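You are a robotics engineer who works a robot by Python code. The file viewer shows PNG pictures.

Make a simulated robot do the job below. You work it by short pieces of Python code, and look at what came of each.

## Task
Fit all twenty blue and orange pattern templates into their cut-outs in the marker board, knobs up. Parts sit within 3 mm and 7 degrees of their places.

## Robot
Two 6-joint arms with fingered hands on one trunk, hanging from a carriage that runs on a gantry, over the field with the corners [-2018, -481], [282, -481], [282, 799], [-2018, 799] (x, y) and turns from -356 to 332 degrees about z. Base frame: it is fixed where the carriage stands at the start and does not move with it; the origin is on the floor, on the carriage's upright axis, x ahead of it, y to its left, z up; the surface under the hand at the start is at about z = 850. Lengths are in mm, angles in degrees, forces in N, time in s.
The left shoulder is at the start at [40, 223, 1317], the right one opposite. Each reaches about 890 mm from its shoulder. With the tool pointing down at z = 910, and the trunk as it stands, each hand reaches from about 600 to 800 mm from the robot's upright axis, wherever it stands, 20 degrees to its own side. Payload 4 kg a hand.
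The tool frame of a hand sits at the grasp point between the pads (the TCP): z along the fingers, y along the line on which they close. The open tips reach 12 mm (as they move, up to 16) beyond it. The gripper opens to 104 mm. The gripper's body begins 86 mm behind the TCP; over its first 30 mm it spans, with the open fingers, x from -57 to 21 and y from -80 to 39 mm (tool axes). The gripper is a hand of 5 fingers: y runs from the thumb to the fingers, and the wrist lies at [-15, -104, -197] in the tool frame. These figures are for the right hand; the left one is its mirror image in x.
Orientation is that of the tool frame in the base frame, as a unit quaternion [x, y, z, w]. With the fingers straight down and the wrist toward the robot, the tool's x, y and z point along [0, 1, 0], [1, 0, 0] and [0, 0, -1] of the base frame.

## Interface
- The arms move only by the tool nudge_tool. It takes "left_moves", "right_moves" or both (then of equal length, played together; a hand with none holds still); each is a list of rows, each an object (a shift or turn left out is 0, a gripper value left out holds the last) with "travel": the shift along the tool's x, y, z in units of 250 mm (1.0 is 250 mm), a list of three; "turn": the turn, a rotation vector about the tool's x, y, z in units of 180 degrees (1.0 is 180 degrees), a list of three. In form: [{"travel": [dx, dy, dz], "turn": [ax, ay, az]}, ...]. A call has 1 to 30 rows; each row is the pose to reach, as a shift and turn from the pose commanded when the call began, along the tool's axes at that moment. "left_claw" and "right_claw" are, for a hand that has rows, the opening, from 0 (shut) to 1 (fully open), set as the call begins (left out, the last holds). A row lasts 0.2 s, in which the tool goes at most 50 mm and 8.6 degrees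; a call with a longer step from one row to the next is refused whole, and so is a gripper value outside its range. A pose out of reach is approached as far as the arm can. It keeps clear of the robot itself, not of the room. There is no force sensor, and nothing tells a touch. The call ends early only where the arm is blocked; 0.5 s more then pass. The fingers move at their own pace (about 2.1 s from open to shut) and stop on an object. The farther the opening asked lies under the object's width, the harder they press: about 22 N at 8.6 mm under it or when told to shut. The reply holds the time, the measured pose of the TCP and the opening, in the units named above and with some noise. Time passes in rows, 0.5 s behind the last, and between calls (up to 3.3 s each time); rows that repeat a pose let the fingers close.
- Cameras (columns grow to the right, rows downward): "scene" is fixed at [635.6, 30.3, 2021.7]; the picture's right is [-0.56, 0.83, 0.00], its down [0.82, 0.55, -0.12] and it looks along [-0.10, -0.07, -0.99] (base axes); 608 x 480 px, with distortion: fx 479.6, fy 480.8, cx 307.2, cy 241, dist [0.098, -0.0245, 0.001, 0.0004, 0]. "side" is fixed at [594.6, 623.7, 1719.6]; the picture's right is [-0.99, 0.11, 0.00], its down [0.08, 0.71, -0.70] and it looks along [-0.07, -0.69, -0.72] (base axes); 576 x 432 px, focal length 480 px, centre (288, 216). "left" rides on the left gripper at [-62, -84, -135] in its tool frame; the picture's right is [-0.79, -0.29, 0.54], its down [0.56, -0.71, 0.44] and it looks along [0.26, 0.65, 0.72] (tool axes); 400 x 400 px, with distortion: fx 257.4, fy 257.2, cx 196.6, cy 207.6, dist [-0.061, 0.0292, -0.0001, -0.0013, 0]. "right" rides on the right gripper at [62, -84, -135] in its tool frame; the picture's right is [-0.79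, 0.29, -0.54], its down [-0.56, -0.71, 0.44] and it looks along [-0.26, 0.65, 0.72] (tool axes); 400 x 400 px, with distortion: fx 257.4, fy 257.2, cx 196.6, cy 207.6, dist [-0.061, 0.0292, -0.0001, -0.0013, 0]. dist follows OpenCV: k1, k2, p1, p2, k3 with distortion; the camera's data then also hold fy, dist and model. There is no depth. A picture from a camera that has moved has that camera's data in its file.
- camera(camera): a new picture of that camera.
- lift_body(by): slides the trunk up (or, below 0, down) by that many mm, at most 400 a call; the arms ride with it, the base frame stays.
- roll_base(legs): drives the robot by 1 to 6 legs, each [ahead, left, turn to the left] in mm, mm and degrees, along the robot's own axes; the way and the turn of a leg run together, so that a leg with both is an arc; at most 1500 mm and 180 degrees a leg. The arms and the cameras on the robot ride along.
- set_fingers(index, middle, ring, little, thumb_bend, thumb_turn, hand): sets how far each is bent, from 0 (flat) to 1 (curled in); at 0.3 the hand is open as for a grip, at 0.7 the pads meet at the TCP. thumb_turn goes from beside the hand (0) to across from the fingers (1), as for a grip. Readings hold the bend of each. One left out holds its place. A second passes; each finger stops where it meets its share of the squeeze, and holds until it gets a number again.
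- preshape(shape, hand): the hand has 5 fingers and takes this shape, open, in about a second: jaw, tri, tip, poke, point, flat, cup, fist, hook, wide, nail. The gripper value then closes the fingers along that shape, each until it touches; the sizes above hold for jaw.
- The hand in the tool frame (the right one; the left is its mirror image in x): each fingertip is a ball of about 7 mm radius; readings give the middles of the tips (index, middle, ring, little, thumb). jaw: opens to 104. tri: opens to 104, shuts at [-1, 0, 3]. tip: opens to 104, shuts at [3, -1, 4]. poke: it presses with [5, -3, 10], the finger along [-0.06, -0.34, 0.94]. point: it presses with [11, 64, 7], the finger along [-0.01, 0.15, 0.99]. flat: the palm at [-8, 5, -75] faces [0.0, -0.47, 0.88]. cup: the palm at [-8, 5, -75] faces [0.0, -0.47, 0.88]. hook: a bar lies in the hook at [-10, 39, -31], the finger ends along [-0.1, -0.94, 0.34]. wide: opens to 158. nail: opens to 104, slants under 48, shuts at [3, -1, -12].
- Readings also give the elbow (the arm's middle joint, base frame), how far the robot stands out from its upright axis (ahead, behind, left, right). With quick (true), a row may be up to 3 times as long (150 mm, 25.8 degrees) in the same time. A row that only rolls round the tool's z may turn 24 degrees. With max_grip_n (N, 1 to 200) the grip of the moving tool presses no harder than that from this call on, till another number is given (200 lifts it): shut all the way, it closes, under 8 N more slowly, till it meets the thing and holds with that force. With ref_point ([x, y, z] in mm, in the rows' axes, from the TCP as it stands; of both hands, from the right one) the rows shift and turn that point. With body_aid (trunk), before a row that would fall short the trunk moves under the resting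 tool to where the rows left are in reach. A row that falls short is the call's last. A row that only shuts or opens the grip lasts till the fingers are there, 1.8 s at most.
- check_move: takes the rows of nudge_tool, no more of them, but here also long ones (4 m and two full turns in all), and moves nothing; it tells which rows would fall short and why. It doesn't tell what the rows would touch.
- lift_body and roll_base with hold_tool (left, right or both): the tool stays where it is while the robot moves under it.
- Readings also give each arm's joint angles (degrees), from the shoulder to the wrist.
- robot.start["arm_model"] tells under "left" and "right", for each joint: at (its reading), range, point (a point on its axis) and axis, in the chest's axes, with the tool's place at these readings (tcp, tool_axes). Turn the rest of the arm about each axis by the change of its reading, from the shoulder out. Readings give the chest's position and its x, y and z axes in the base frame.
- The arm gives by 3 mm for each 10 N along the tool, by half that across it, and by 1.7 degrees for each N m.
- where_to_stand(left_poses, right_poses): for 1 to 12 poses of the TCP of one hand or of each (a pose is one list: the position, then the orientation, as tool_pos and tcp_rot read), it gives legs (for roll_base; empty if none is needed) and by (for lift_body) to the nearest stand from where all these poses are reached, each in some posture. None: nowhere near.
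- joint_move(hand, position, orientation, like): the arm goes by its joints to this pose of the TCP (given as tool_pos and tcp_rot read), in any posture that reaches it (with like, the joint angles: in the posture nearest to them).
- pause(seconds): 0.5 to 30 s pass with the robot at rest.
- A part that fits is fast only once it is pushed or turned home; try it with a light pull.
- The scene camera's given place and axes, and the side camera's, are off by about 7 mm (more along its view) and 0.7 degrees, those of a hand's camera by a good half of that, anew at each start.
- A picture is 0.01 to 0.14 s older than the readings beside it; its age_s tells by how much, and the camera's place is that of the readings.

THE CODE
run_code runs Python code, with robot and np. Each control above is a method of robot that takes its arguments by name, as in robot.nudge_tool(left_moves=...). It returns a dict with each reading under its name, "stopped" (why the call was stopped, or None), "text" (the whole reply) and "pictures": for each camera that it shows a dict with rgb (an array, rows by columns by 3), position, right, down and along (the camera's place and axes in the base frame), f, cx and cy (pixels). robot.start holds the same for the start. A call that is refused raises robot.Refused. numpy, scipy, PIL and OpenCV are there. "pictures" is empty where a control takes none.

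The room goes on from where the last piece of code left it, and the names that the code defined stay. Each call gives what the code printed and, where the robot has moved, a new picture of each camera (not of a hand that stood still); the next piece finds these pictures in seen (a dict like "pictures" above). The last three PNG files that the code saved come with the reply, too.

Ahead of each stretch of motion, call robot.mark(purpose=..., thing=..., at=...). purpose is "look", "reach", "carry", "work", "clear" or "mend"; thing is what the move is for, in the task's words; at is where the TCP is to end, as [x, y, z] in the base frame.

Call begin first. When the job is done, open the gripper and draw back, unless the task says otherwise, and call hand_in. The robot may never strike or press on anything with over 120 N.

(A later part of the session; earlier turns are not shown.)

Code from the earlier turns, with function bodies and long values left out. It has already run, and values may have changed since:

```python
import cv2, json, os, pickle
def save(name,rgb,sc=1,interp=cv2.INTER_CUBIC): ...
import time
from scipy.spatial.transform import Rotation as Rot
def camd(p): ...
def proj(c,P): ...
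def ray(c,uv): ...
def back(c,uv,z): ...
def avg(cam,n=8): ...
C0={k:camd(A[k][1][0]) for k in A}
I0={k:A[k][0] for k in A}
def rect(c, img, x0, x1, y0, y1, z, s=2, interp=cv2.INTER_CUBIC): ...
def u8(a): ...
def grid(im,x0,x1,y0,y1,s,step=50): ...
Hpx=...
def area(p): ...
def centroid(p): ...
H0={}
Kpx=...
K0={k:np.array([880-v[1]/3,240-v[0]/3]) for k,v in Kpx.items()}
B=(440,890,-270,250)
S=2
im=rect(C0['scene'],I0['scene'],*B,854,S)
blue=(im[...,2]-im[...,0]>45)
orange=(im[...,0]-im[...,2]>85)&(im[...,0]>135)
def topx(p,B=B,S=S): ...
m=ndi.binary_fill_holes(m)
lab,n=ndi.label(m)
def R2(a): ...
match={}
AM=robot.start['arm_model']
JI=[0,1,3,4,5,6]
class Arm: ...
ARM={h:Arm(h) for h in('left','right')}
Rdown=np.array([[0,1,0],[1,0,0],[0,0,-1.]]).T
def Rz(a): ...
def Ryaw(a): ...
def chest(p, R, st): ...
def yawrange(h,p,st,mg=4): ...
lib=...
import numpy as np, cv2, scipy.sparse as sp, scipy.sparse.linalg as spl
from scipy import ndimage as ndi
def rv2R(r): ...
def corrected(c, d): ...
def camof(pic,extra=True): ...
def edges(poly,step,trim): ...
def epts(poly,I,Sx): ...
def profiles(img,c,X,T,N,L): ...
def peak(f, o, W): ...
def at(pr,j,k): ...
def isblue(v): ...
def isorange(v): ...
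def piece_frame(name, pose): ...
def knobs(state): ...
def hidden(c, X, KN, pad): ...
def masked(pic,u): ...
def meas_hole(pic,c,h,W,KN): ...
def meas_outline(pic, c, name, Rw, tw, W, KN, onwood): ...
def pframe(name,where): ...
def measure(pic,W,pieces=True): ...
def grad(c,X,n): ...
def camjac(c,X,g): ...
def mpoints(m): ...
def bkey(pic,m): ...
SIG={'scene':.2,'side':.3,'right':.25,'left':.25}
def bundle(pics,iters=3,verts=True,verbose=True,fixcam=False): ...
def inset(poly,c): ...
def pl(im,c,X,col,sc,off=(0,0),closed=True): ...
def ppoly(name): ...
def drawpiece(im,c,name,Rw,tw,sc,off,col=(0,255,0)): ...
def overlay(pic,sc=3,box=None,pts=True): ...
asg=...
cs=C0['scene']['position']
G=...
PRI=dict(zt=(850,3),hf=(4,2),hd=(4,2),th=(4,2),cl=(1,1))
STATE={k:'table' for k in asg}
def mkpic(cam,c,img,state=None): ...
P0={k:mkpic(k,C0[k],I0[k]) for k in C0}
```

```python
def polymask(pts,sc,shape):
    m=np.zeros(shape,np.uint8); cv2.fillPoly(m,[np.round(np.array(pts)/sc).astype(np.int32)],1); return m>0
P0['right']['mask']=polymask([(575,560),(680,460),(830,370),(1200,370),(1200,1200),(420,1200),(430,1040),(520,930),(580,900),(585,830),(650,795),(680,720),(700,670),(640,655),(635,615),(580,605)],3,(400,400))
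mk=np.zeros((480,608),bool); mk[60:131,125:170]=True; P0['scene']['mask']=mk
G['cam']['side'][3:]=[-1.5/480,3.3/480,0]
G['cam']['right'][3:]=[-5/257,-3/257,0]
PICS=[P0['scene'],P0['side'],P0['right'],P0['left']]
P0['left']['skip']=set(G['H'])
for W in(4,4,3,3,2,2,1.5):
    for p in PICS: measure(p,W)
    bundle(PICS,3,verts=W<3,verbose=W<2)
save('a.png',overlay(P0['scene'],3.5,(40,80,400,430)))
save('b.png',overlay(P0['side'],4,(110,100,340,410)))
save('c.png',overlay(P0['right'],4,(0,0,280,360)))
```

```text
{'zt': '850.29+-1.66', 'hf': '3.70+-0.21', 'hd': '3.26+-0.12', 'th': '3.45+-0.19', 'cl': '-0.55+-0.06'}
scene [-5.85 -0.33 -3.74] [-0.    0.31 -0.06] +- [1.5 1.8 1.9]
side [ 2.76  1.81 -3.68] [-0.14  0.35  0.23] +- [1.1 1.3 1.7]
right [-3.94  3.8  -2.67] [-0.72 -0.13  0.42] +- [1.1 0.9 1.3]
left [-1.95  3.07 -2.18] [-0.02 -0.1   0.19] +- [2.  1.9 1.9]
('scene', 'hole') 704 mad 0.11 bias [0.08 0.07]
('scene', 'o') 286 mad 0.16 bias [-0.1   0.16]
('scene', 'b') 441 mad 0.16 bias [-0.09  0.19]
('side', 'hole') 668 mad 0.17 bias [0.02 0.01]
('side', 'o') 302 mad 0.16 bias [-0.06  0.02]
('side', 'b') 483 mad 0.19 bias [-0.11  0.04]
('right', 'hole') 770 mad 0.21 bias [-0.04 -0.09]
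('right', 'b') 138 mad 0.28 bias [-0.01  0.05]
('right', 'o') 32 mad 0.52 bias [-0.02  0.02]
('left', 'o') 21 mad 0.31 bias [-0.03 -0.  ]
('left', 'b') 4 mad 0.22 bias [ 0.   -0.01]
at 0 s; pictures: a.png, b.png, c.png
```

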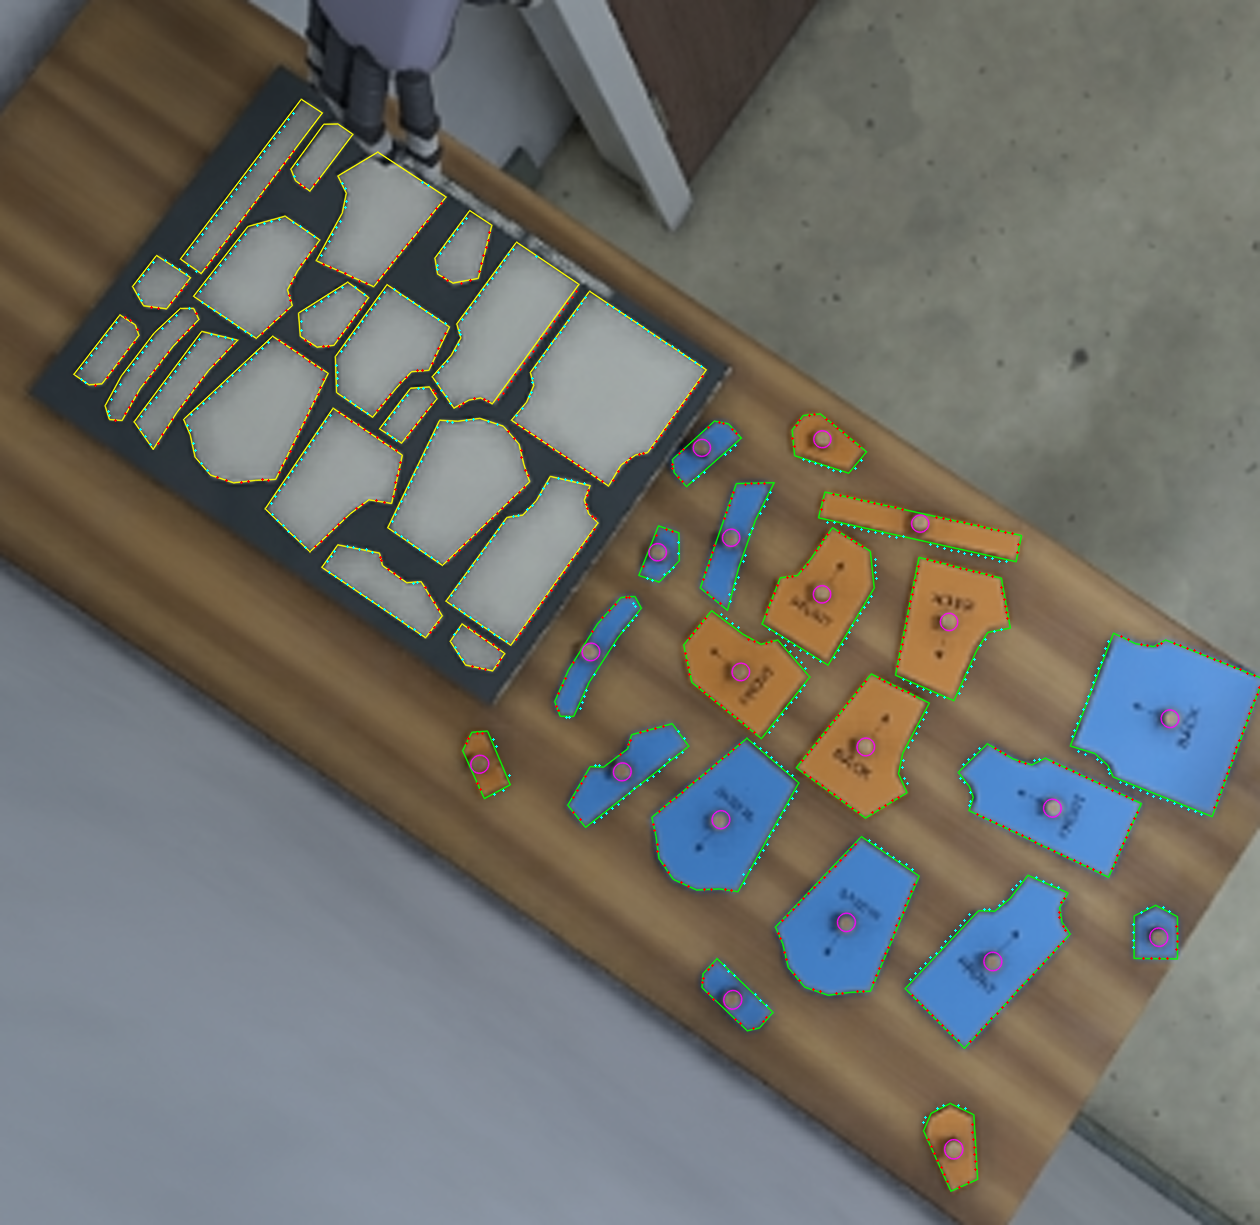

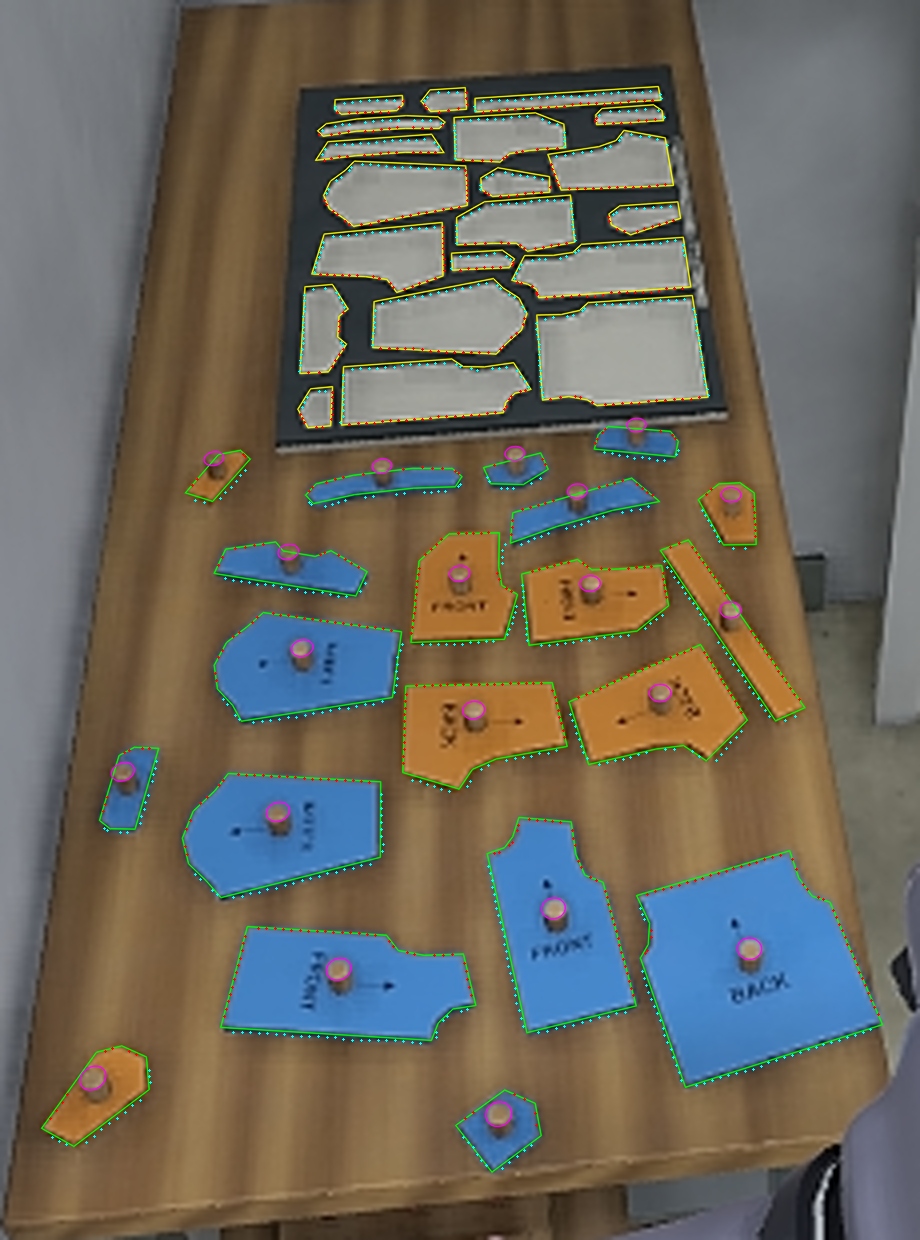

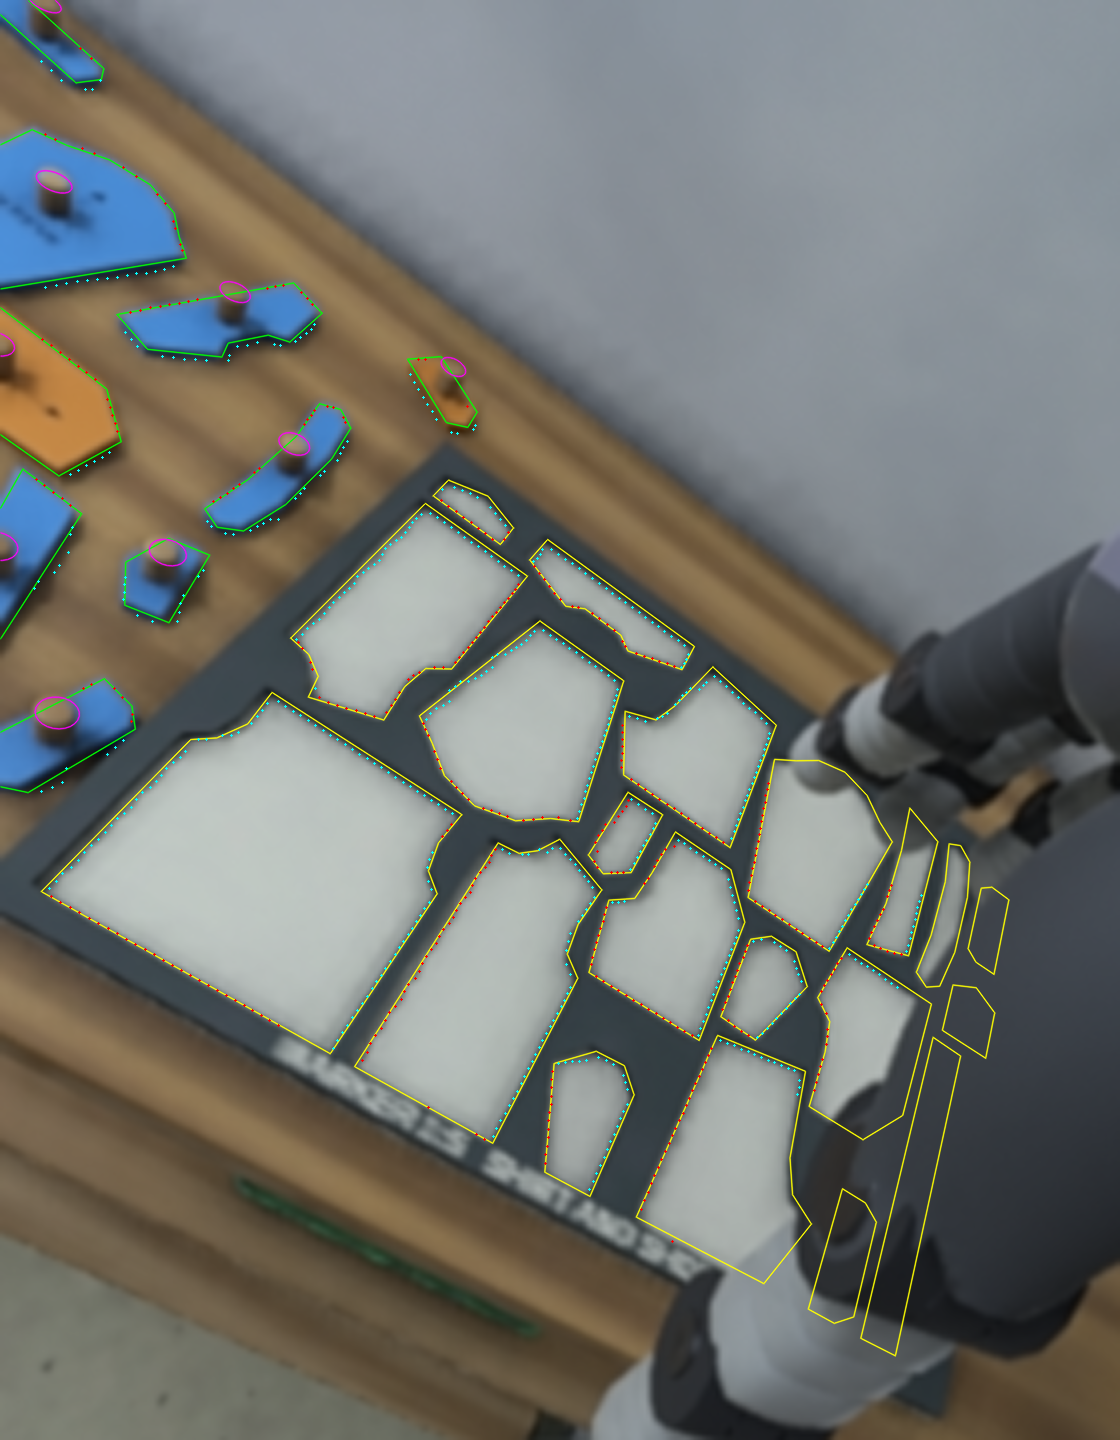

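```python
cS=camof(P0['scene']); cD=camof(P0['side'])
print('table corners',back(cS,[[81,60],[418,286],[324,436]],850).round(0), back(cD,[[155,102],[281,95],[111,406]],850).round(0))
print('wall/floor line',back(cS,[[348,401],[455,479]],0).round(0), back(cD,[[343,277],[512,263],[525,265],[330,280]],0).round(0))
def bfk(a,Q):
    N=len(Q); R=np.tile(np.eye(3),(N,1,1)); t=np.zeros((N,3)); P=[];Ax=[]; d=np.radians(Q-a.at); sn=np.sin(d); cs=np.cos(d)
    for i in range(6):
        P.append(R@a.pt[i]+t); Ax.append(R@a.ax[i])
        Ri=np.eye(3)+sn[:,i,None,None]*a.Kx[i]+(1-cs[:,i,None,None])*a.K2[i]
        t=t+np.einsum('nij,nj->ni',R,a.pt[i]-Ri@a.pt[i]); R=R@Ri
    return R@a.tcp+t,R@a.R,np.stack(P,1),np.stack(Ax,1)
def bik(a,p,Rt,Q,it=8):
    Q=Q.copy()
    for i in range(it+1):
        x,R,P,Ax=bfk(a,Q); w=Rot.from_matrix(Rt@R.transpose(0,2,1)).as_rotvec(); e=np.c_[p-x,w*200]
        if i==it: break
        J=np.concatenate([np.cross(Ax,x[:,None]-P),Ax*200],2).transpose(0,2,1)
        dq=np.degrees(np.einsum('nji,nj->ni',J,np.linalg.solve(J@J.transpose(0,2,1)+9*np.eye(6),e[...,None])[...,0]))
        Q+=dq*np.minimum(1,20/np.maximum(1e-9,np.abs(dq).max(1)))[:,None]
    return Q,np.linalg.norm(e,axis=1)<.5,P
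names=list(asg)
PK={k:G['pose'][(k,'table')][:2] for k in names}; PL={k:G['cen'][G['hole'][k]] for k in names}
WX,WY=882,-785
# hand envelope in the tool frame: (x,y,z,radius)
ENV=np.array([[8,22,3,9],[-10,22,3,9],[10,45,-25,11],[-10,45,-25,11],[-32,45,-28,11],[-50,42,-38,11],[10,42,-70,16],[-46,36,-78,16],[0,-22,2,9],[0,-55,-55,16],[62,-84,-135,30],[-15,-40,-125,45],[-15,-104,-197,55]],float)
def yawtable(st,pts,h='right'):
    a=ARM[h]; M=Rz(-st[2]); pts=np.array(pts); pc=(pts-[st[0],st[1],st[3]])@M.T
    sh=Rz(st[2])@np.array([40,-223,0])+[st[0],st[1],0]
    y0=np.round(np.degrees(np.arctan2(pts[:,1]-sh[1],pts[:,0]-sh[0]))/10)*10
    Y=np.arange(-200,201,10); N=len(pts); score=np.full((N,len(Y)),-99.); QQ=np.zeros((N,len(Y),6))
    def RR(y): return Rot.from_euler('z',y[:,None],degrees=True).as_matrix()@Rdown
    Q0,ok0,P=bik(a,pc,M@RR(y0),np.tile([35,28,80,0,-60,0.],(N,1)),20)
    for d in(-1,1):
        Q=Q0.copy(); y=y0.copy()
        for s in range(18):
            Rw=RR(y); Q,ok,P=bik(a,pc,M@Rw,Q,5)
            mg=np.minimum(Q-a.rng[:,0],a.rng[:,1]-Q); mg[:,2]=np.minimum(mg[:,2],(Q[:,2]-20)/2); mg[:,4]=np.minimum(mg[:,4],(-Q[:,4]-12))
            sc=np.where(ok,mg.min(1),-99)
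            E=np.einsum('nij,kj->nki',Rw,ENV[:,:3])+pts[:,None]
            cl=np.minimum(WX-E[...,0]-ENV[:,3],E[...,1]-WY-ENV[:,3]).min(1)
            Pw=P@M+[st[0],st[1],st[3]]; ca=np.minimum(WX-Pw[:,2:5,0],Pw[:,2:5,1]-WY).min(1)-75
            sc=np.minimum(sc,np.minimum(cl,ca))
            j=np.round((y+200)/10).astype(int); v=(j>=0)&(j<len(Y)); score[np.nonzero(v)[0],j[v]]=sc[v]; QQ[np.nonzero(v)[0],j[v]]=Q[v]
            y=y+d*10
    return Y,score,QQ
turn={k:-G['pose'][(k,'table')][2] for k in names}
def standscore(st,full=False):
    pts=[np.r_[PK[k],868] for k in names]+[np.r_[PL[k],872] for k in names]
    Y,sc,QQ=yawtable(st,pts); out={}
    for i,k in enumerate(names):
        best=(-99,0,0)
        for t in(turn[k]-360,turn[k],turn[k]+360):
            if abs(t)>250: continue
            s2=np.interp(Y+t,Y,sc[20+i],left=-99,right=-99); m=np.minimum(sc[i],s2); j=m.argmax()
            if m[j]>best[0]: best=(round(m[j],1),int(Y[j]),int(Y[j]+t))
        out[k]=best
    return (out,Y,sc,QQ) if full else out
t0=time.time(); res=[]
for x in(200,278):
  for y in(-100,0,100,200):
    for hd in(-15,0,20,40,60):
      for z in(1350,1420,1490):
        o=standscore((x,y,hd,z)); v=np.array([b[0] for b in o.values()])
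        res.append(((v>5).sum(),np.minimum(v,15).clip(-15).sum(),(x,y,hd,z),[k for k in o if o[k][0]<=5]))
res.sort(key=lambda r:-r[1]); print(time.time()-t0)
for r in res[:14]: print(r)
```

```text
table corners [[ 454. -772.  850.]
 [ 458.  236.  850.]
 [ 873.  237.  850.]] [[ 869. -768.  850.]
 [ 456. -764.  850.]
 [ 871.  236.  850.]]
wall/floor line [[877. 397.   0.]
 [884. 898.   0.]] [[ 202. -619.    0.]
 [-578. -611.    0.]
 [-632. -593.   -0.]
 [ 262. -610.    0.]]
30.29019594192505
(np.int64(15), np.float64(158.8), (278, 100, 20, 1490), ['opockA', 'cuffA', 'pocket', 'frontA', 'back'])
(np.int64(14), np.float64(157.5), (200, 0, 20, 1490), ['opockA', 'cuffA', 'pocket', 'frontA', 'back', 'band'])
(np.int64(13), np.float64(149.20000000000002), (200, -100, 40, 1490), ['opockA', 'cuffA', 'frontA', 'obackB', 'back', 'band', 'opockB'])
(np.int64(14), np.float64(140.29999999999998), (200, 100, 20, 1420), ['opockA', 'cuffA', 'frontA', 'back', 'band', 'opockB'])
(np.int64(13), np.float64(125.59999999999998), (200, 0, 20, 1420), ['opockA', 'cuffA', 'pocket', 'frontA', 'back', 'band', 'opockB'])
(np.int64(12), np.float64(123.89999999999999), (200, 0, 40, 1490), ['opockA', 'cuffA', 'pocket', 'frontA', 'back', 'band', 'opockB', 'cuffB'])
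(np.int64(14), np.float64(121.7), (278, 0, 20, 1490), ['opockA', 'cuffA', 'pocket', 'frontA', 'back', 'band'])
(np.int64(14), np.float64(116.39999999999998), (200, 100, 20, 1490), ['opockA', 'cuffA', 'stand', 'pocket', 'frontA', 'back'])
(np.int64(12), np.float64(104.5), (200, 100, 0, 1420), ['opockA', 'cuffA', 'frontB', 'sleeveA', 'pocket', 'frontA', 'back', 'band'])
(np.int64(12), np.float64(103.1), (278, 100, 0, 1490), ['opockA', 'cuffA', 'frontB', 'sleeveA', 'pocket', 'frontA', 'back', 'band'])
(np.int64(11), np.float64(87.39999999999998), (200, -100, 20, 1490), ['opockA', 'cuffA', 'frontB', 'pocket', 'frontA', 'obackB', 'back', 'band', 'opockB'])
(np.int64(11), np.float64(86.2), (278, 100, 0, 1420), ['opockA', 'cuffA', 'frontB', 'sleeveA', 'pocket', 'frontA', 'back', 'band', 'opockB'])
(np.int64(12), np.float64(81.50000000000001), (278, 200, 0, 1420), ['opockA', 'cuffA', 'stand', 'pocket', 'frontA', 'collar', 'back', 'opockB'])
(np.int64(11), np.float64(81.19999999999999), (200, 100, 0, 1350), ['opockA', 'cuffA', 'frontB', 'sleeveA', 'pocket', 'frontA', 'back', 'band', 'opockB'])
at 0 s; pictures: none, as the robot has not moved
```

```python
WX,WY=880,-778
t0=time.time(); RES={}
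for x in(150,215,278):
  for y in(-150,-75,0,75,150):
    for hd in(10,20,30,40,50):
      for z in(1380,1440,1490,1540):
        if time.time()-t0>100: break
        RES[(x,y,hd,z)]=standscore((x,y,hd,z))
print(len(RES),time.time()-t0)
sts=list(RES); Mx=np.array([[RES[s][k][0] for k in names] for s in sts])
for i,k in enumerate(names):
    j=np.argsort(-Mx[:,i])[:3]; print(k,int(turn[k]),(Mx[:,i]>5).sum(),[(sts[a],tuple(float(b) for b in RES[sts[a]][k])) for a in j])
```

```text
300 93.5092568397522
opockA 121 0 [((278, 0, 10, 1440), (-12.0, 0.0, 121.0)), ((215, 0, 10, 1380), (-12.0, 0.0, 121.0)), ((215, -75, 50, 1380), (-25.2, -20.0, 101.0))]
cuffA 98 0 [((278, -75, 20, 1440), (-2.8, -60.0, 38.0)), ((278, 0, 10, 1440), (-2.8, -60.0, 38.0)), ((278, 0, 20, 1440), (-2.8, -60.0, 38.0))]
fly -61 239 [((278, 150, 20, 1440), (26.7, -60.0, -121.0)), ((278, 150, 20, 1490), (25.6, -60.0, -121.0)), ((215, 150, 20, 1440), (25.0, -50.0, -111.0))]
frontB 10 188 [((150, 75, 30, 1440), (25.7, 70.0, 80.0)), ((150, 0, 40, 1490), (24.8, 70.0, 80.0)), ((215, 75, 30, 1490), (24.8, 80.0, 90.0))]
sleeveA 0 163 [((215, 150, 30, 1440), (21.5, -70.0, -70.0)), ((150, -75, 30, 1440), (20.8, 60.0, 59.0)), ((150, 150, 30, 1380), (20.1, -60.0, -60.0))]
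sleeveB -174 251 [((278, 75, 20, 1490), (32.0, 90.0, -84.0)), ((278, -75, 40, 1540), (31.3, 90.0, -84.0)), ((278, 150, 20, 1490), (31.3, 80.0, -94.0))]
yoke -72 265 [((215, 0, 20, 1380), (40.9, 50.0, -22.0)), ((215, 75, 20, 1380), (38.9, 40.0, -32.0)), ((150, -75, 30, 1380), (38.8, 40.0, -32.0))]
stand -2 174 [((150, -150, 20, 1380), (27.6, 50.0, 47.0)), ((150, 0, 20, 1380), (27.4, -40.0, -42.0)), ((215, 75, 20, 1380), (26.6, -60.0, -62.0))]
pocket 147 59 [((150, 0, 40, 1440), (20.6, 110.0, -102.0)), ((150, -75, 50, 1490), (19.0, 100.0, -112.0)), ((150, 75, 30, 1380), (17.1, 120.0, -92.0))]
frontA 80 11 [((150, 150, 30, 1490), (9.3, -120.0, -39.0)), ((150, 75, 30, 1490), (8.3, -120.0, -39.0)), ((150, 75, 20, 1490), (7.6, 40.0, 120.0))]
obackA -177 182 [((150, 75, 20, 1440), (31.4, 80.0, -97.0)), ((215, 150, 10, 1380), (30.7, 60.0, -117.0)), ((278, 150, 10, 1440), (30.3, 60.0, -117.0))]
ofrontA -86 196 [((150, 75, 20, 1380), (29.9, 0.0, -86.0)), ((150, 75, 10, 1380), (29.2, 30.0, -56.0)), ((150, 0, 20, 1440), (28.6, 30.0, -56.0))]
flap -104 256 [((150, 0, 30, 1380), (37.4, 100.0, -4.0)), ((278, 75, 10, 1440), (37.4, 80.0, -24.0)), ((150, 0, 20, 1380), (37.2, 90.0, -14.0))]
collar -15 179 [((278, -75, 20, 1440), (24.3, 80.0, 64.0)), ((150, -75, 20, 1380), (24.2, 60.0, 44.0)), ((278, 150, 10, 1380), (24.1, -60.0, -75.0))]
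ofrontB 177 201 [((150, -75, 30, 1490), (33.7, 110.0, -72.0)), ((278, 150, 10, 1440), (33.5, 100.0, -82.0)), ((278, 75, 20, 1490), (32.9, 80.0, -102.0))]
obackB -20 148 [((215, 75, 20, 1440), (23.1, 60.0, 39.0)), ((150, 0, 30, 1440), (22.6, 70.0, 49.0)), ((150, 150, 40, 1440), (22.1, -60.0, -80.0))]
back 77 6 [((150, 150, 40, 1540), (10.2, -110.0, -32.0)), ((150, 75, 50, 1540), (8.5, -100.0, -22.0)), ((150, 150, 20, 1490), (7.9, 50.0, 127.0))]
band 68 19 [((150, 150, 10, 1440), (9.1, -110.0, -41.0)), ((278, 150, 10, 1490), (9.1, -140.0, -71.0)), ((150, 75, 20, 1490), (8.1, -120.0, -51.0))]
opockB 95 60 [((150, 75, 10, 1440), (19.4, -10.0, 85.0)), ((150, 150, 10, 1440), (19.3, -60.0, 35.0)), ((215, 75, 10, 1490), (18.3, -10.0, 85.0))]
cuffB 13 133 [((150, -150, 20, 1440), (29.9, 90.0, 103.0)), ((215, -75, 10, 1440), (27.8, 90.0, 103.0)), ((150, -75, 10, 1440), (27.0, 50.0, 63.0))]
at 0 s; pictures: none, as the robot has not moved
```

```python
t0=time.time()
for x in(60,110,150,190):
  for y in(40,75,110,150):
    for hd in(10,17,24,31):
      for z in(1420,1450,1480,1510):
        if time.time()-t0>100: break
        if (x,y,hd,z) not in RES: RES[(x,y,hd,z)]=standscore((x,y,hd,z))
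sts=list(RES); n18=[k for k in names if k not in('opockA','cuffA')]
Mx=np.array([[RES[s][k][0] for k in n18] for s in sts])
o=np.argsort(-np.minimum(Mx,10).clip(-10).sum(1))[:8]
for a in o: print(sts[a],{k:float(v) for k,v in zip(n18,Mx[a]) if v<10})
U=np.maximum(Mx[:,None],Mx[None]); sc=U.min(2)+.1*np.minimum(U,20).mean(2)
for f in np.argsort(-sc.ravel())[:16:2]:
    a,b=np.unravel_index(f,sc.shape); print(sts[a],sts[b],U[a,b].min(),(Mx[a]>10).sum(),(Mx[b]>10).sum())
```

```text
(150, 40, 24, 1450) {'frontA': 1.8, 'back': -4.5, 'band': 3.3, 'opockB': 3.5}
(190, 40, 31, 1480) {'frontA': 4.4, 'back': -6.8, 'band': 2.8, 'opockB': 2.2}
(190, 40, 24, 1480) {'pocket': 8.4, 'frontA': 0.1, 'back': -8.8, 'band': 5.1, 'opockB': 7.2}
(215, 75, 20, 1490) {'stand': 9.1, 'pocket': 6.3, 'frontA': -0.4, 'back': -8.5, 'band': 7.0, 'opockB': 7.6}
(150, 75, 20, 1440) {'stand': 9.0, 'pocket': 7.4, 'frontA': 2.1, 'back': -3.8, 'band': 3.6, 'opockB': 2.4}
(110, 40, 24, 1420) {'pocket': 7.3, 'frontA': 2.4, 'back': -2.0, 'band': 3.4, 'opockB': -0.8}
(190, 75, 24, 1480) {'stand': 7.9, 'pocket': 9.3, 'frontA': 1.9, 'back': -7.6, 'band': 3.9, 'opockB': 4.5}
(215, 0, 30, 1540) {'sleeveA': 8.9, 'pocket': 6.2, 'frontA': -4.6, 'back': -7.2, 'band': 5.9, 'opockB': 9.7}
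(60, 40, 24, 1480) (150, 0, 30, 1440) 8.0 7 13
(60, 40, 24, 1480) (150, 40, 31, 1420) 8.0 7 11
(60, 40, 24, 1480) (150, 40, 24, 1420) 8.0 7 12
(60, 40, 24, 1480) (150, 40, 31, 1450) 8.0 7 12
(190, 75, 31, 1450) (60, 40, 24, 1480) 8.0 11 7
(60, 40, 24, 1480) (190, 40, 31, 1480) 8.0 7 14
(190, 110, 24, 1420) (60, 40, 24, 1480) 8.0 13 7
(190, 75, 24, 1420) (60, 40, 24, 1480) 8.0 11 7
at 0 s; pictures: none, as the robot has not moved
```

```python
def RRy(y): return Rot.from_euler('z',np.asarray(y,float)[:,None],degrees=True).as_matrix()@Rdown
def posescore(st,pts,Rw,Q,it=5):
    a=ARM['right']; M=Rz(-st[2]); pc=(pts-[st[0],st[1],st[3]])@M.T
    Q,ok,P=bik(a,pc,M@Rw,Q,it)
    mg=np.minimum(Q-a.rng[:,0],a.rng[:,1]-Q); mg[:,2]=np.minimum(mg[:,2],(Q[:,2]-20)/2); mg[:,4]=np.minimum(mg[:,4],(-Q[:,4]-12))
    sc=np.where(ok,mg.min(1),-99)
    E=np.einsum('nij,kj->nki',Rw,ENV[:,:3])+pts[:,None]
    cl=np.minimum(WX-E[...,0]-ENV[:,3],E[...,1]-WY-ENV[:,3]).min(1)
    Pw=P@M+[st[0],st[1],st[3]]; ca=np.minimum(WX-Pw[:,2:5,0],Pw[:,2:5,1]-WY).min(1)-75
    return np.minimum(sc,np.minimum(cl,ca)),Q
def pathscore(st,p0,y0,p1,y1,Q,n=14,lift=50):
    best=np.full(len(p0),99.)
    for s in np.r_[-1,np.linspace(0,1,n),2]:
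        f=np.clip(s,0,1); p=p0+(p1-p0)*f+[0,0,lift if 0<=s<=1 else 0]
        sc,Q=posescore(st,p,RRy(y0+(y1-y0)*f),Q,4); best=np.minimum(best,sc)
    return best,Q
def options(st,ks,thr=0):
    pts=[np.r_[PK[k],867] for k in ks]; Y,sc,QQ=yawtable(st,pts); c=[]
    for i,k in enumerate(ks):
        for j,y in enumerate(Y):
            if sc[i,j]<thr: continue
            for t in(turn[k]-360,turn[k],turn[k]+360):
                if abs(t)<230 and abs(y+t)<170: c.append((k,y,y+t,QQ[i,j]))
    out={k:[] for k in ks}
    if not c: return out
    s,Q=pathscore(st,np.array([np.r_[PK[a[0]],867] for a in c]),np.array([a[1] for a in c],float),np.array([np.r_[PL[a[0]],871] for a in c]),np.array([a[2] for a in c]),np.array([a[3] for a in c]))
    for a,v,q in zip(c,s,Q):
        if v>=thr: out[a[0]].append((round(float(v),1),int(a[1]),round(float(a[2]),1),a[3],q))
    return out
t0=time.time(); hard=['frontA','back','band','opockB']; RB={}
for x in(20,60,100):
  for y in(20,70,120):
    for hd in(10,18,26):
      for z in(1400,1440,1480):
        o=options((x,y,hd,z),hard); RB[(x,y,hd,z)]=[max([a[:3] for a in o[k]],default=(-9,0,0)) for k in hard]
print(time.time()-t0)
for s in sorted(RB,key=lambda s:-min(a[0] for a in RB[s]))[:10]: print(s,RB[s])
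```

```text
34.620155572891235
(100, 20, 26, 1480) [(13.8, 70, 151.0), (4.4, 80, 157.5), (3.7, -110, -41.4), (12.6, 50, 145.6)]
(20, 20, 26, 1480) [(8.1, 0, 81.0), (5.6, 50, 127.5), (5.2, -100, -31.4), (3.3, -110, -14.4)]
(60, 20, 26, 1480) [(7.7, 30, 111.0), (6.5, 70, 147.5), (3.5, -110, -41.4), (2.5, -110, -14.4)]
(100, 70, 18, 1480) [(2.2, 20, 101.0), (1.5, 70, 147.5), (7.8, -110, -41.4), (3.4, -110, -14.4)]
(60, 70, 18, 1440) [(3.4, 20, 101.0), (0.6, 60, 137.5), (8.1, -100, -31.4), (0.9, -110, -14.4)]
(60, 70, 18, 1480) [(1.7, -10, 71.0), (0.4, 50, 127.5), (5.5, -110, -41.4), (7.0, -110, -14.4)]
(20, 20, 10, 1400) [(-9, 0, 0), (-9, 0, 0), (-9, 0, 0), (13.1, -10, 85.6)]
(20, 20, 10, 1440) [(-9, 0, 0), (-9, 0, 0), (2.4, -120, -51.4), (9.9, -30, 65.6)]
(20, 20, 10, 1480) [(-9, 0, 0), (-9, 0, 0), (1.4, -100, -31.4), (10.3, -110, -14.4)]
(20, 20, 18, 1400) [(5.3, 40, 121.0), (-9, 0, 0), (3.9, -100, -31.4), (13.9, 0, 95.6)]
at 0 s; pictures: none, as the robot has not moved
```

```python
t0=time.time(); rng=np.random.default_rng(0)
def evalB(s):
    o=options(s,hard); RB[s]=[max([a[:3] for a in o[k]],default=(-9,0,0)) for k in hard]
def keyB(s): v=np.array([a[0] for a in RB[s]]); return v.min()+.2*np.minimum(v,15).mean()
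for i in range(110): evalB((int(rng.uniform(-120,140)),int(rng.uniform(-120,220)),int(rng.uniform(5,55)),int(rng.uniform(1330,1520))))
while time.time()-t0<105:
    b=sorted(RB,key=keyB,reverse=True)[int(rng.integers(5))]
    evalB(tuple(int(a) for a in np.array(b)+rng.normal(size=4)*[25,25,4,18]))
for s in sorted(RB,key=keyB,reverse=True)[:10]: print(s,RB[s])
```

```text
(0, -72, 31, 1480) [(8.7, 30, 111.0), (8.2, 70, 147.5), (8.1, -100, -31.4), (14.3, 0, 95.6)]
(6, -89, 34, 1488) [(9.6, 40, 121.0), (9.2, 70, 147.5), (7.7, -100, -31.4), (14.3, 10, 105.6)]
(43, -106, 36, 1500) [(13.2, 50, 131.0), (8.4, 80, 157.5), (7.5, -100, -31.4), (18.6, 30, 125.6)]
(44, -101, 36, 1506) [(12.9, 50, 131.0), (8.9, 80, 157.5), (7.4, -100, -31.4), (17.0, 30, 125.6)]
(73, -109, 37, 1506) [(15.8, 70, 151.0), (8.1, 90, 167.5), (7.3, -100, -31.4), (22.5, 60, 155.6)]
(0, -81, 35, 1490) [(9.1, 30, 111.0), (11.3, 70, 147.5), (7.5, -100, -31.4), (10.9, 10, 105.6)]
(56, -111, 36, 1512) [(12.0, 60, 141.0), (7.3, 90, 167.5), (8.2, -100, -31.4), (19.1, 30, 125.6)]
(56, -75, 34, 1520) [(12.6, 50, 131.0), (8.6, 80, 157.5), (7.0, -110, -41.4), (12.9, 20, 115.6)]
(-6, -98, 37, 1490) [(8.5, 40, 121.0), (12.3, 70, 147.5), (7.1, -100, -31.4), (10.9, 10, 105.6)]
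(5, -106, 39, 1498) [(10.1, 50, 131.0), (12.6, 70, 147.5), (6.9, -100, -31.4), (12.4, 20, 115.6)]
at 0 s; pictures: none, as the robot has not moved
```

```python
_ps=posescore
def posescore(st,pts,Rw,Q,it=5):
    sc,Q=_ps(st,pts,Rw,Q,it)
    P=bfk(ARM['right'],Q)[2]@Rz(-st[2])+[st[0],st[1],st[3]]
    d=np.hypot(np.maximum(P[:,2:5,0]-275,0),np.maximum(P[:,2:5,1]+605,0)).min(1)-85
    return np.minimum(sc,d),Q
G['pose'][('band','table')][2]+=0
turn['band']=turn['band']-180
t0=time.time(); RA={}
crit=['frontA','back','opockB','stand','pocket','collar','frontB','sleeveA','cuffB']
def evalA(s):
    o=options(s,crit,-5); RA[s]=[max([a[:3] for a in o[k]],default=(-15,0,0)) for k in crit]
def keyA(s): v=np.array([a[0] for a in RA[s]]); return v.min()+.5*np.minimum(v,12).mean()
for s in[(110,-40,33,1490),(150,0,30,1490),(130,-80,36,1500),(100,-110,37,1500),(160,-100,40,1520),(190,40,28,1470),(130,20,26,1480)]: evalA(s)
while time.time()-t0<100:
    b=sorted(RA,key=keyA,reverse=True)[int(rng.integers(3))]
    evalA(tuple(int(a) for a in np.array(b)+rng.normal(size=4)*[20,25,3,14]))
print(len(RA),crit)
for s in sorted(RA,key=keyA,reverse=True)[:6]: print(s,RA[s])
```

```text
164 ['frontA', 'back', 'opockB', 'stand', 'pocket', 'collar', 'frontB', 'sleeveA', 'cuffB']
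(180, -57, 44, 1547) [(19.2, 80, 161.0), (7.1, 90, 167.5), (12.0, 70, 165.6), (11.8, -60, -62.9), (5.5, 100, -112.8), (15.1, -50, -65.2), (16.9, 70, 80.1), (5.8, -40, -40.1), (5.3, -120, -106.7)]
(176, -66, 45, 1549) [(19.6, 80, 161.0), (7.7, 90, 167.5), (12.5, 70, 165.6), (11.9, -60, -62.9), (5.9, 100, -112.8), (15.1, -50, -65.2), (15.7, 70, 80.1), (5.7, -30, -30.1), (5.2, -120, -106.7)]
(192, -57, 43, 1546) [(17.1, 80, 161.0), (4.9, 90, 167.5), (11.7, 70, 165.6), (13.6, -60, -62.9), (9.2, 100, -112.8), (16.6, -50, -65.2), (17.0, 70, 80.1), (6.9, -40, -40.1), (5.3, -120, -106.7)]
(169, -108, 45, 1534) [(16.3, 80, 161.0), (4.8, 90, 167.5), (14.2, 70, 165.6), (19.0, -60, -62.9), (7.3, 80, -132.8), (17.6, -70, -85.2), (12.5, 70, 80.1), (6.2, -20, -20.1), (6.4, 120, 133.3)]
(167, -64, 40, 1528) [(16.1, 80, 161.0), (4.2, 90, 167.5), (15.4, 70, 165.6), (15.7, -60, -62.9), (5.0, 100, -112.8), (18.2, -40, -55.2), (15.1, 70, 80.1), (7.4, -30, -30.1), (5.3, -110, -96.7)]
(171, -76, 41, 1538) [(15.7, 80, 161.0), (4.1, 90, 167.5), (16.8, 70, 165.6), (15.3, -60, -62.9), (5.2, 90, -122.8), (17.8, -40, -55.2), (13.8, 60, 70.1), (4.6, -30, -30.1), (6.6, -110, -96.7)]
at 0 s; pictures: none, as the robot has not moved
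```

```python
def opt(crit,starts,T,ymin=-999):
    t0=time.time(); R={}
    def ev(s):
        o=options(s,crit,-5); R[s]=[max([a[:3] for a in o[k]],default=(-15,0,0)) for k in crit]
    def key(s): v=np.array([a[0] for a in R[s]]); return v.min()+.5*np.minimum(v,18).mean()
    for s in starts: ev(s)
    while time.time()-t0<T:
        b=sorted(R,key=key,reverse=True)[int(rng.integers(min(3,len(R))))]
        s=tuple(int(a) for a in np.array(b)+rng.normal(size=4)*[20,25,3,14])
        if s[0]<=278 and s[1]>=ymin: ev(s)
    print(len(R),crit)
    for s in sorted(R,key=key,reverse=True)[:3]: print(s,R[s])
opt(['frontA','back','opockB'],[(20,-30,29,1475),(0,-72,31,1480),(60,20,26,1480),(-40,-20,25,1450)],35,-60)
opt([k for k in n18 if k not in('frontA','back','opockB')],[(190,40,28,1470),(230,20,25,1460),(200,0,28,1450)],70)
```

```text
102 ['frontA', 'back', 'opockB']
(34, -39, 37, 1463) [(17.7, 40, 121.0), (15.0, 80, 157.5), (14.2, 60, 155.6)]
(67, -55, 38, 1489) [(20.6, 80, 161.0), (13.5, 90, 167.5), (18.0, 60, 155.6)]
(65, -50, 38, 1507) [(16.1, 80, 161.0), (14.5, 90, 167.5), (14.1, 60, 155.6)]
93 ['fly', 'frontB', 'sleeveA', 'sleeveB', 'yoke', 'stand', 'pocket', 'obackA', 'ofrontA', 'flap', 'collar', 'ofrontB', 'obackB', 'band', 'cuffB']
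(202, 24, 28, 1517) [(19.8, -40, -101.0), (18.3, 80, 90.1), (10.5, -40, -40.1), (23.3, 80, -94.4), (24.6, 40, -32.4), (10.3, -50, -52.9), (8.8, 120, -92.8), (17.5, 70, -107.9), (21.9, 0, -86.2), (17.2, 140, 35.9), (14.1, -40, -55.2), (20.5, 60, -122.4), (11.4, 70, 50.0), (9.8, 20, -91.4), (9.4, -110, -96.7)]
(198, 5, 29, 1509) [(20.9, -40, -101.0), (17.5, 90, 100.1), (9.8, -40, -40.1), (23.5, 90, -84.4), (26.8, 40, -32.4), (14.5, -50, -52.9), (7.8, 120, -92.8), (15.8, 70, -107.9), (22.6, -10, -96.2), (17.8, 50, -54.1), (17.6, -40, -55.2), (21.4, 70, -112.4), (12.9, 80, 60.0), (7.0, 30, -81.4), (7.0, -110, -96.7)]
(209, 31, 26, 1506) [(21.0, -40, -101.0), (17.8, 90, 100.1), (8.6, -40, -40.1), (24.1, 90, -84.4), (26.7, 40, -32.4), (12.6, -50, -52.9), (6.7, 120, -92.8), (16.6, 70, -107.9), (22.9, 0, -86.2), (18.7, 140, 35.9), (16.1, -40, -55.2), (20.8, 60, -122.4), (12.0, 70, 50.0), (8.8, 20, -91.4), (8.1, -110, -96.7)]
at 0 s; pictures: none, as the robot has not moved
```

```python
def mkrows(p0,R0,poses):
    return [dict(travel=[float(a) for a in R0.T@(np.asarray(p)-p0)/250],turn=[float(a) for a in Rot.from_matrix(R0.T@R).as_rotvec(degrees=True)/180]) for p,R in poses]
CMD=[np.array([461.3,-414.4,1083.]),Rdown.copy()]
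def virt(st,poses):
    out=[]
    for p,R in poses:
        a,b=chest(p,R,st); out.append((a+[0,0,1317],b))
    return out
def carry(k,y0,y1,n=8):
    a=np.r_[PK[k],867]; b=np.r_[PL[k],871]
    return [(a+[0,0,50],Ryaw(y0)),(a,Ryaw(y0))]+[(a+(b-a)*s+[0,0,50],Ryaw(y0+(y1-y0)*s)) for s in np.linspace(0,1,n)]+[(b,Ryaw(y1))]
stB=(34,-39,37,1463)
for k,y0 in(('back',80),('back',60),('frontA',40),('opockB',60),('opockB',10)):
    ps=[(np.r_[PK[k],950],Ryaw(37))]+carry(k,y0,y0+turn[k])
    r=robot.check_move(right_moves=mkrows(*CMD,virt(stB,ps))); print(k,y0,r['text'][:600])
print(r.keys())
```

```text
back 80 right hand would fall short: row 1, 2 (row 1: the arm would meet the robot's body; short by 105.0 mm and 0.0 degrees; another posture of the arm reaches the last pose; with body_aid the robot looks for a place from which the rows are in reach)
right fingertips at the last pose, as now bent (base frame): [[205.0, -481.0, 722.0], [223.0, -469.0, 721.0], [241.0, -458.0, 725.0], [263.0, -450.0, 743.0], [274.0, -576.0, 723.0]]
back 60 right hand would fall short: row 1, 2, 3, 4 (row 1: the arm would meet the robot's body; short by 105.0 mm and 0.0 degrees; another posture of the arm reaches the last pose; with body_aid the robot looks for a place from which the rows are in reach)
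right fingertips at the last pose, as now bent (base frame): [[223.0, -470.0, 722.0], [243.0, -465.0, 721.0], [264.0, -461.0, 725.0], [288.0, -461.0, 743.0], [255.0, -583.0, 723.0]]
frontA 40 every row is in reach
right fingertips at the last pose, as now bent (base frame): [[191.0, -536.0, 722.0], [212.0, -537.0, 721.0], [232.0, -539.0, 725.0], [256.0, -545.0, 743.0], [189.0, -653.0, 723.0]]
opockB 60 right hand would fall short: row 1, 2, 3, 4, 5, 6, 7, 8, 9, 10, 11, 12 (row 1: the arm can't take that pose from this posture; short by 316.0 mm and 0.0 degrees; another posture of the arm reaches the last pose; with body_aid the robot looks for a place from which the rows are in reach)
right fingertips at the last pose, as now bent (base frame): [[103.0, -575.0, 722.0], [121.0, -564.0, 721.0], [139.0, -554.0, 725.0], [162.0, -546.0, 743.0], [168.0, -673.0, 723.0]]
opockB 10 right hand would fall short: row 1, 2, 8, 9, 10 (row 1: the arm can't take that pose from this posture; short by 316.0 mm and 0.0 degrees; another posture of the arm reaches the last pose; with body_aid the robot looks for a place from which the rows are in reach)
right fingertips at the last pose, as now bent (base frame): [[151.0, -563.0, 722.0], [171.0, -570.0, 721.0], [190.0, -577.0, 725.0], [211.0, -590.0, 743.0], [119.0, -676.0, 723.0]]
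dict_keys(['stopped', 'text', 'right hand would fall short', 'right fingertips at the last pose, as now bent (base frame)', 'pictures'])
at 0 s; pictures: scene, side
```

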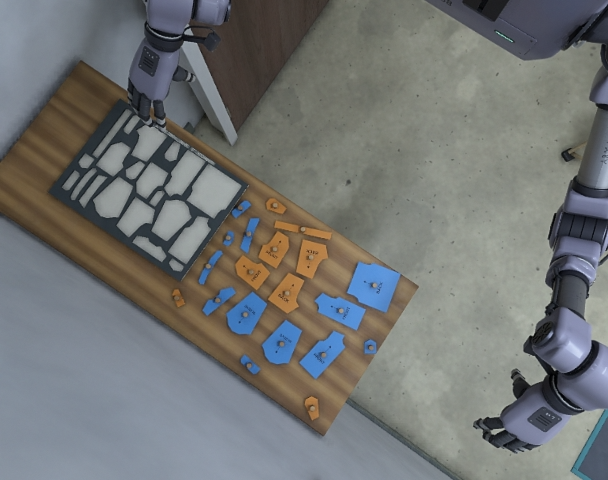

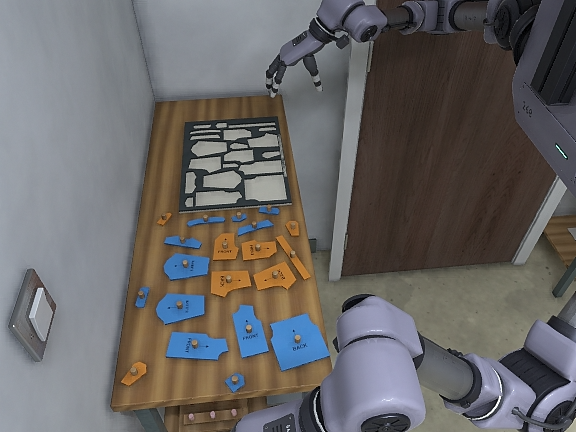

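```python
aR=ARM['right']; qnow=aR.at.copy(); CH=[np.array([0,0,1317.]),np.eye(3)]
def probe(qs,n=8):
    qs=np.array(qs,float); Q=np.r_[qnow+(qs[0]-qnow)*np.linspace(0,1,n+1)[1:,None],qs[1:]]
    x,R,_,_=bfk(aR,Q); r=robot.check_move(right_moves=mkrows(*CMD,[(CH[1]@a+CH[0],CH[1]@b) for a,b in zip(x,R)]))
    s=r.get('right hand would fall short')
    if s is None: return None,''
    import re
    return int(re.search(r'row (\d+)',s).group(1))-n,s[s.find('('):][:90]
j1s=np.arange(10,-24,-2)
for j0 in(10,25,40,55):
    for e in(50,80):
        f,s=probe([[j0,j1,e,0,-60,0] for j1 in j1s]); print(j0,e,None if f is None else j1s[f],s)
j4s=np.arange(-70,-116,-3)
for j5 in(-160,-120,-80,-40,0,40,80,120,160):
    f,s=probe([[30,30,80,0,j4,j5] for j4 in j4s]); print('j5',j5,None if f is None else (f,j4s[max(f,0)]),s)
```

```text
10 50 -12 (row 19: the arm would meet the robot's body; short by 11.0 mm and 1.0 degrees; no clear p
10 80 -12 (row 19: the arm would meet the robot's body; short by 9.0 mm and 1.0 degrees; the last po
25 50 -14 (row 20: the arm would meet the robot's body; short by 3.0 mm and 0.0 degrees; the last po
25 80 -16 (row 21: the arm would meet the robot's body; short by 24.0 mm and 2.0 degrees; the last p
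40 50 -20 (row 23: the arm would meet the robot's body; short by 12.0 mm and 1.0 degrees; the last p
40 80 -20 (row 23: the arm would meet the robot's body; short by 10.0 mm and 1.0 degrees; the last p
55 50 None 
55 80 None 
j5 -160 None 
j5 -120 None 
j5 -80 None 
j5 -40 None 
j5 0 None 
j5 40 None 
j5 80 None 
j5 120 None 
j5 160 None
at 0 s; pictures: scene, side
```

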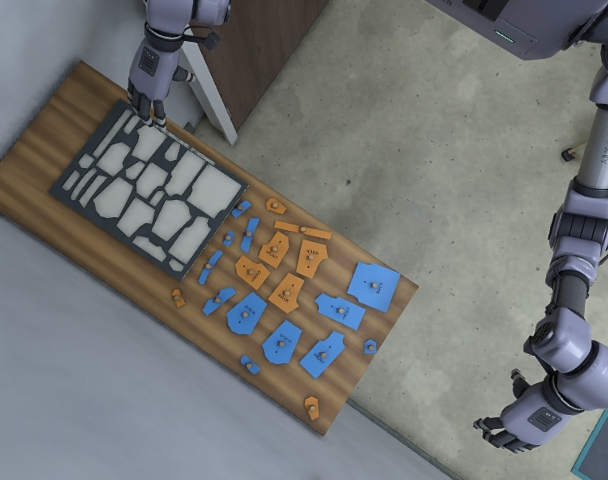

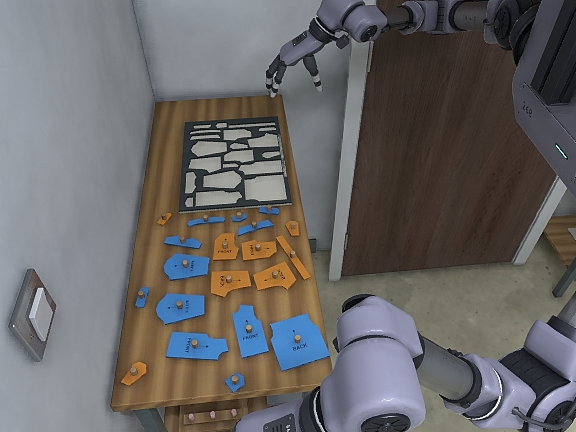

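```python
_ps2=posescore
def posescore(st,pts,Rw,Q,it=5):
    sc,Q=_ps2(st,pts,Rw,Q,it)
    return np.minimum(sc,2*(Q[:,1]-np.interp(Q[:,0],[10,25,40,55],[-9,-12,-17,-23]))),Q
opt(['frontA','back','opockB'],[(20,-30,29,1475),(0,-72,31,1480),(60,20,26,1480),(-40,-20,25,1450),(0,100,25,1420),(34,-39,42,1463),(-50,100,20,1380)],40,-60)
opt([k for k in n18 if k not in('frontA','back','opockB')],[(190,40,32,1470),(230,20,30,1460),(200,0,34,1490),(202,24,28,1517),(200,80,28,1450)],65)
```

```text
105 ['frontA', 'back', 'opockB']
(15, -49, 40, 1450) [(17.1, 50, 131.0), (12.1, 90, 167.5), (12.2, 70, 165.6)]
(-5, -55, 39, 1444) [(15.6, 40, 121.0), (11.8, 80, 157.5), (12.1, 60, 155.6)]
(23, -40, 40, 1455) [(17.4, 80, 161.0), (13.5, 90, 167.5), (10.6, 70, 165.6)]
94 ['fly', 'frontB', 'sleeveA', 'sleeveB', 'yoke', 'stand', 'pocket', 'obackA', 'ofrontA', 'flap', 'collar', 'ofrontB', 'obackB', 'band', 'cuffB']
(171, 17, 32, 1505) [(19.6, -40, -101.0), (19.9, 80, 90.1), (5.5, -60, -60.1), (21.9, 80, -94.4), (23.9, 40, -32.4), (10.1, -50, -52.9), (6.0, 120, -92.8), (13.1, 70, -107.9), (21.3, -10, -96.2), (16.7, 150, 45.9), (14.1, -40, -55.2), (18.6, 70, -112.4), (6.3, 70, 50.0), (4.6, 30, -81.4), (5.0, -110, -96.7)]
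(149, 20, 31, 1493) [(18.2, -30, -91.0), (19.5, 70, 80.1), (7.1, -50, -50.1), (20.7, 80, -94.4), (24.5, 40, -32.4), (8.8, -50, -52.9), (5.1, 120, -92.8), (15.4, 70, -107.9), (21.8, 0, -86.2), (18.0, 140, 35.9), (13.0, -40, -55.2), (21.5, 70, -112.4), (8.2, 70, 50.0), (5.3, 30, -81.4), (3.3, -110, -96.7)]
(161, 28, 28, 1488) [(19.1, -40, -101.0), (17.8, 80, 90.1), (2.6, -60, -60.1), (20.4, 90, -84.4), (25.4, 40, -32.4), (10.4, -50, -52.9), (3.4, 120, -92.8), (17.3, 70, -107.9), (22.6, 0, -86.2), (18.9, 110, 5.9), (14.4, -30, -45.2), (22.8, 70, -112.4), (10.9, 70, 50.0), (6.2, 30, -81.4), (3.8, -100, -86.7)]
at 0 s; pictures: none, as the robot has not moved
```

```python
import multiprocessing as mp
print(os.cpu_count(), len(os.sched_getaffinity(0)))
GS={}
def samp(T):
    t0=time.time()
    while time.time()-t0<T:
        hd=int(rng.uniform(5,50)); sx=rng.uniform(120,430); sy=rng.uniform(-260,-20)
        b=np.array([sx,sy])-R2(hd)@[40,-223]
        if b[0]>278: continue
        s=(int(b[0]),int(b[1]),hd,int(rng.uniform(1320,1510)))
        o=options(s,n18,3); GS[s]={k:[a[:3] for a in o[k]] for k in n18}
samp(110); print(len(GS))
```

```text
2 2
155
at 0 s; pictures: none, as the robot has not moved
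```

```python
samp(105); print(len(GS))
def cover(maxyaw=125):
    sts=list(GS); M=np.array([[max([a[0] for a in GS[s][k] if max(abs(a[1]),abs(a[2]))<=maxyaw],default=0) for k in n18] for s in sts])
    U=np.maximum(M[:,None],M[None]); sc=U.min(2)+.5*np.minimum(U,16).mean(2)
    for f in np.argsort(-sc.ravel())[:8:2]:
        a,b=np.unravel_index(f,sc.shape); print(sts[a],sts[b],{k:float(v) for k,v in zip(n18,U[a,b]) if v<12})
    for i,k in enumerate(n18):
        j=M[:,i].argmax(); print(k,(M[:,i]>8).sum(),sts[j],max([a for a in GS[sts[j]][k] if max(abs(a[1]),abs(a[2]))<=maxyaw],default=0))
cover()
```

```text
332
(98, 16, 24, 1398) (141, 98, 6, 1418) {'pocket': 5.5, 'frontA': 0.0, 'back': 0.0}
(98, 16, 24, 1398) (198, 86, 11, 1469) {'pocket': 5.5, 'frontA': 0.0, 'back': 0.0, 'opockB': 11.8}
(98, 16, 24, 1398) (112, 101, 7, 1417) {'pocket': 5.5, 'frontA': 0.0, 'back': 0.0}
(59, 47, 15, 1413) (98, 16, 24, 1398) {'pocket': 5.5, 'frontA': 0.0, 'back': 0.0}
fly 182 (246, 60, 27, 1494) (23.4, -50, -111.0)
frontB 158 (132, 155, 20, 1340) (26.2, 60, 70.1)
sleeveA 72 (172, -62, 27, 1364) (20.6, 90, 89.9)
sleeveB 197 (244, 156, 13, 1480) (26.6, 80, -94.4)
yoke 258 (124, -59, 36, 1386) (36.9, 30, -42.4)
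stand 104 (169, -62, 31, 1476) (24.0, -50, -52.9)
pocket 4 (134, -82, 46, 1487) (13.6, 90, -122.8)
frontA 18 (9, -66, 43, 1429) (21.2, 40, 121.0)
obackA 119 (134, 9, 22, 1478) (28.2, 80, -97.9)
ofrontA 130 (98, 16, 24, 1398) (28.1, 0, -86.2)
flap 221 (85, -54, 25, 1353) (34.1, 90, -14.1)
collar 93 (89, -116, 45, 1486) (21.5, -40, -55.2)
ofrontB 169 (140, -45, 29, 1477) (27.5, 100, -82.4)
obackB 114 (-70, -114, 47, 1361) (23.9, -20, -40.0)
back 6 (-70, -114, 47, 1361) (13.0, 40, 117.5)
band 47 (84, 63, 14, 1411) (21.5, 50, -61.4)
opockB 15 (50, 185, 9, 1431) (15.8, -90, 5.6)
cuffB 71 (112, 101, 7, 1417) (23.2, -60, -46.7)
at 0 s; pictures: none, as the robot has not moved
```

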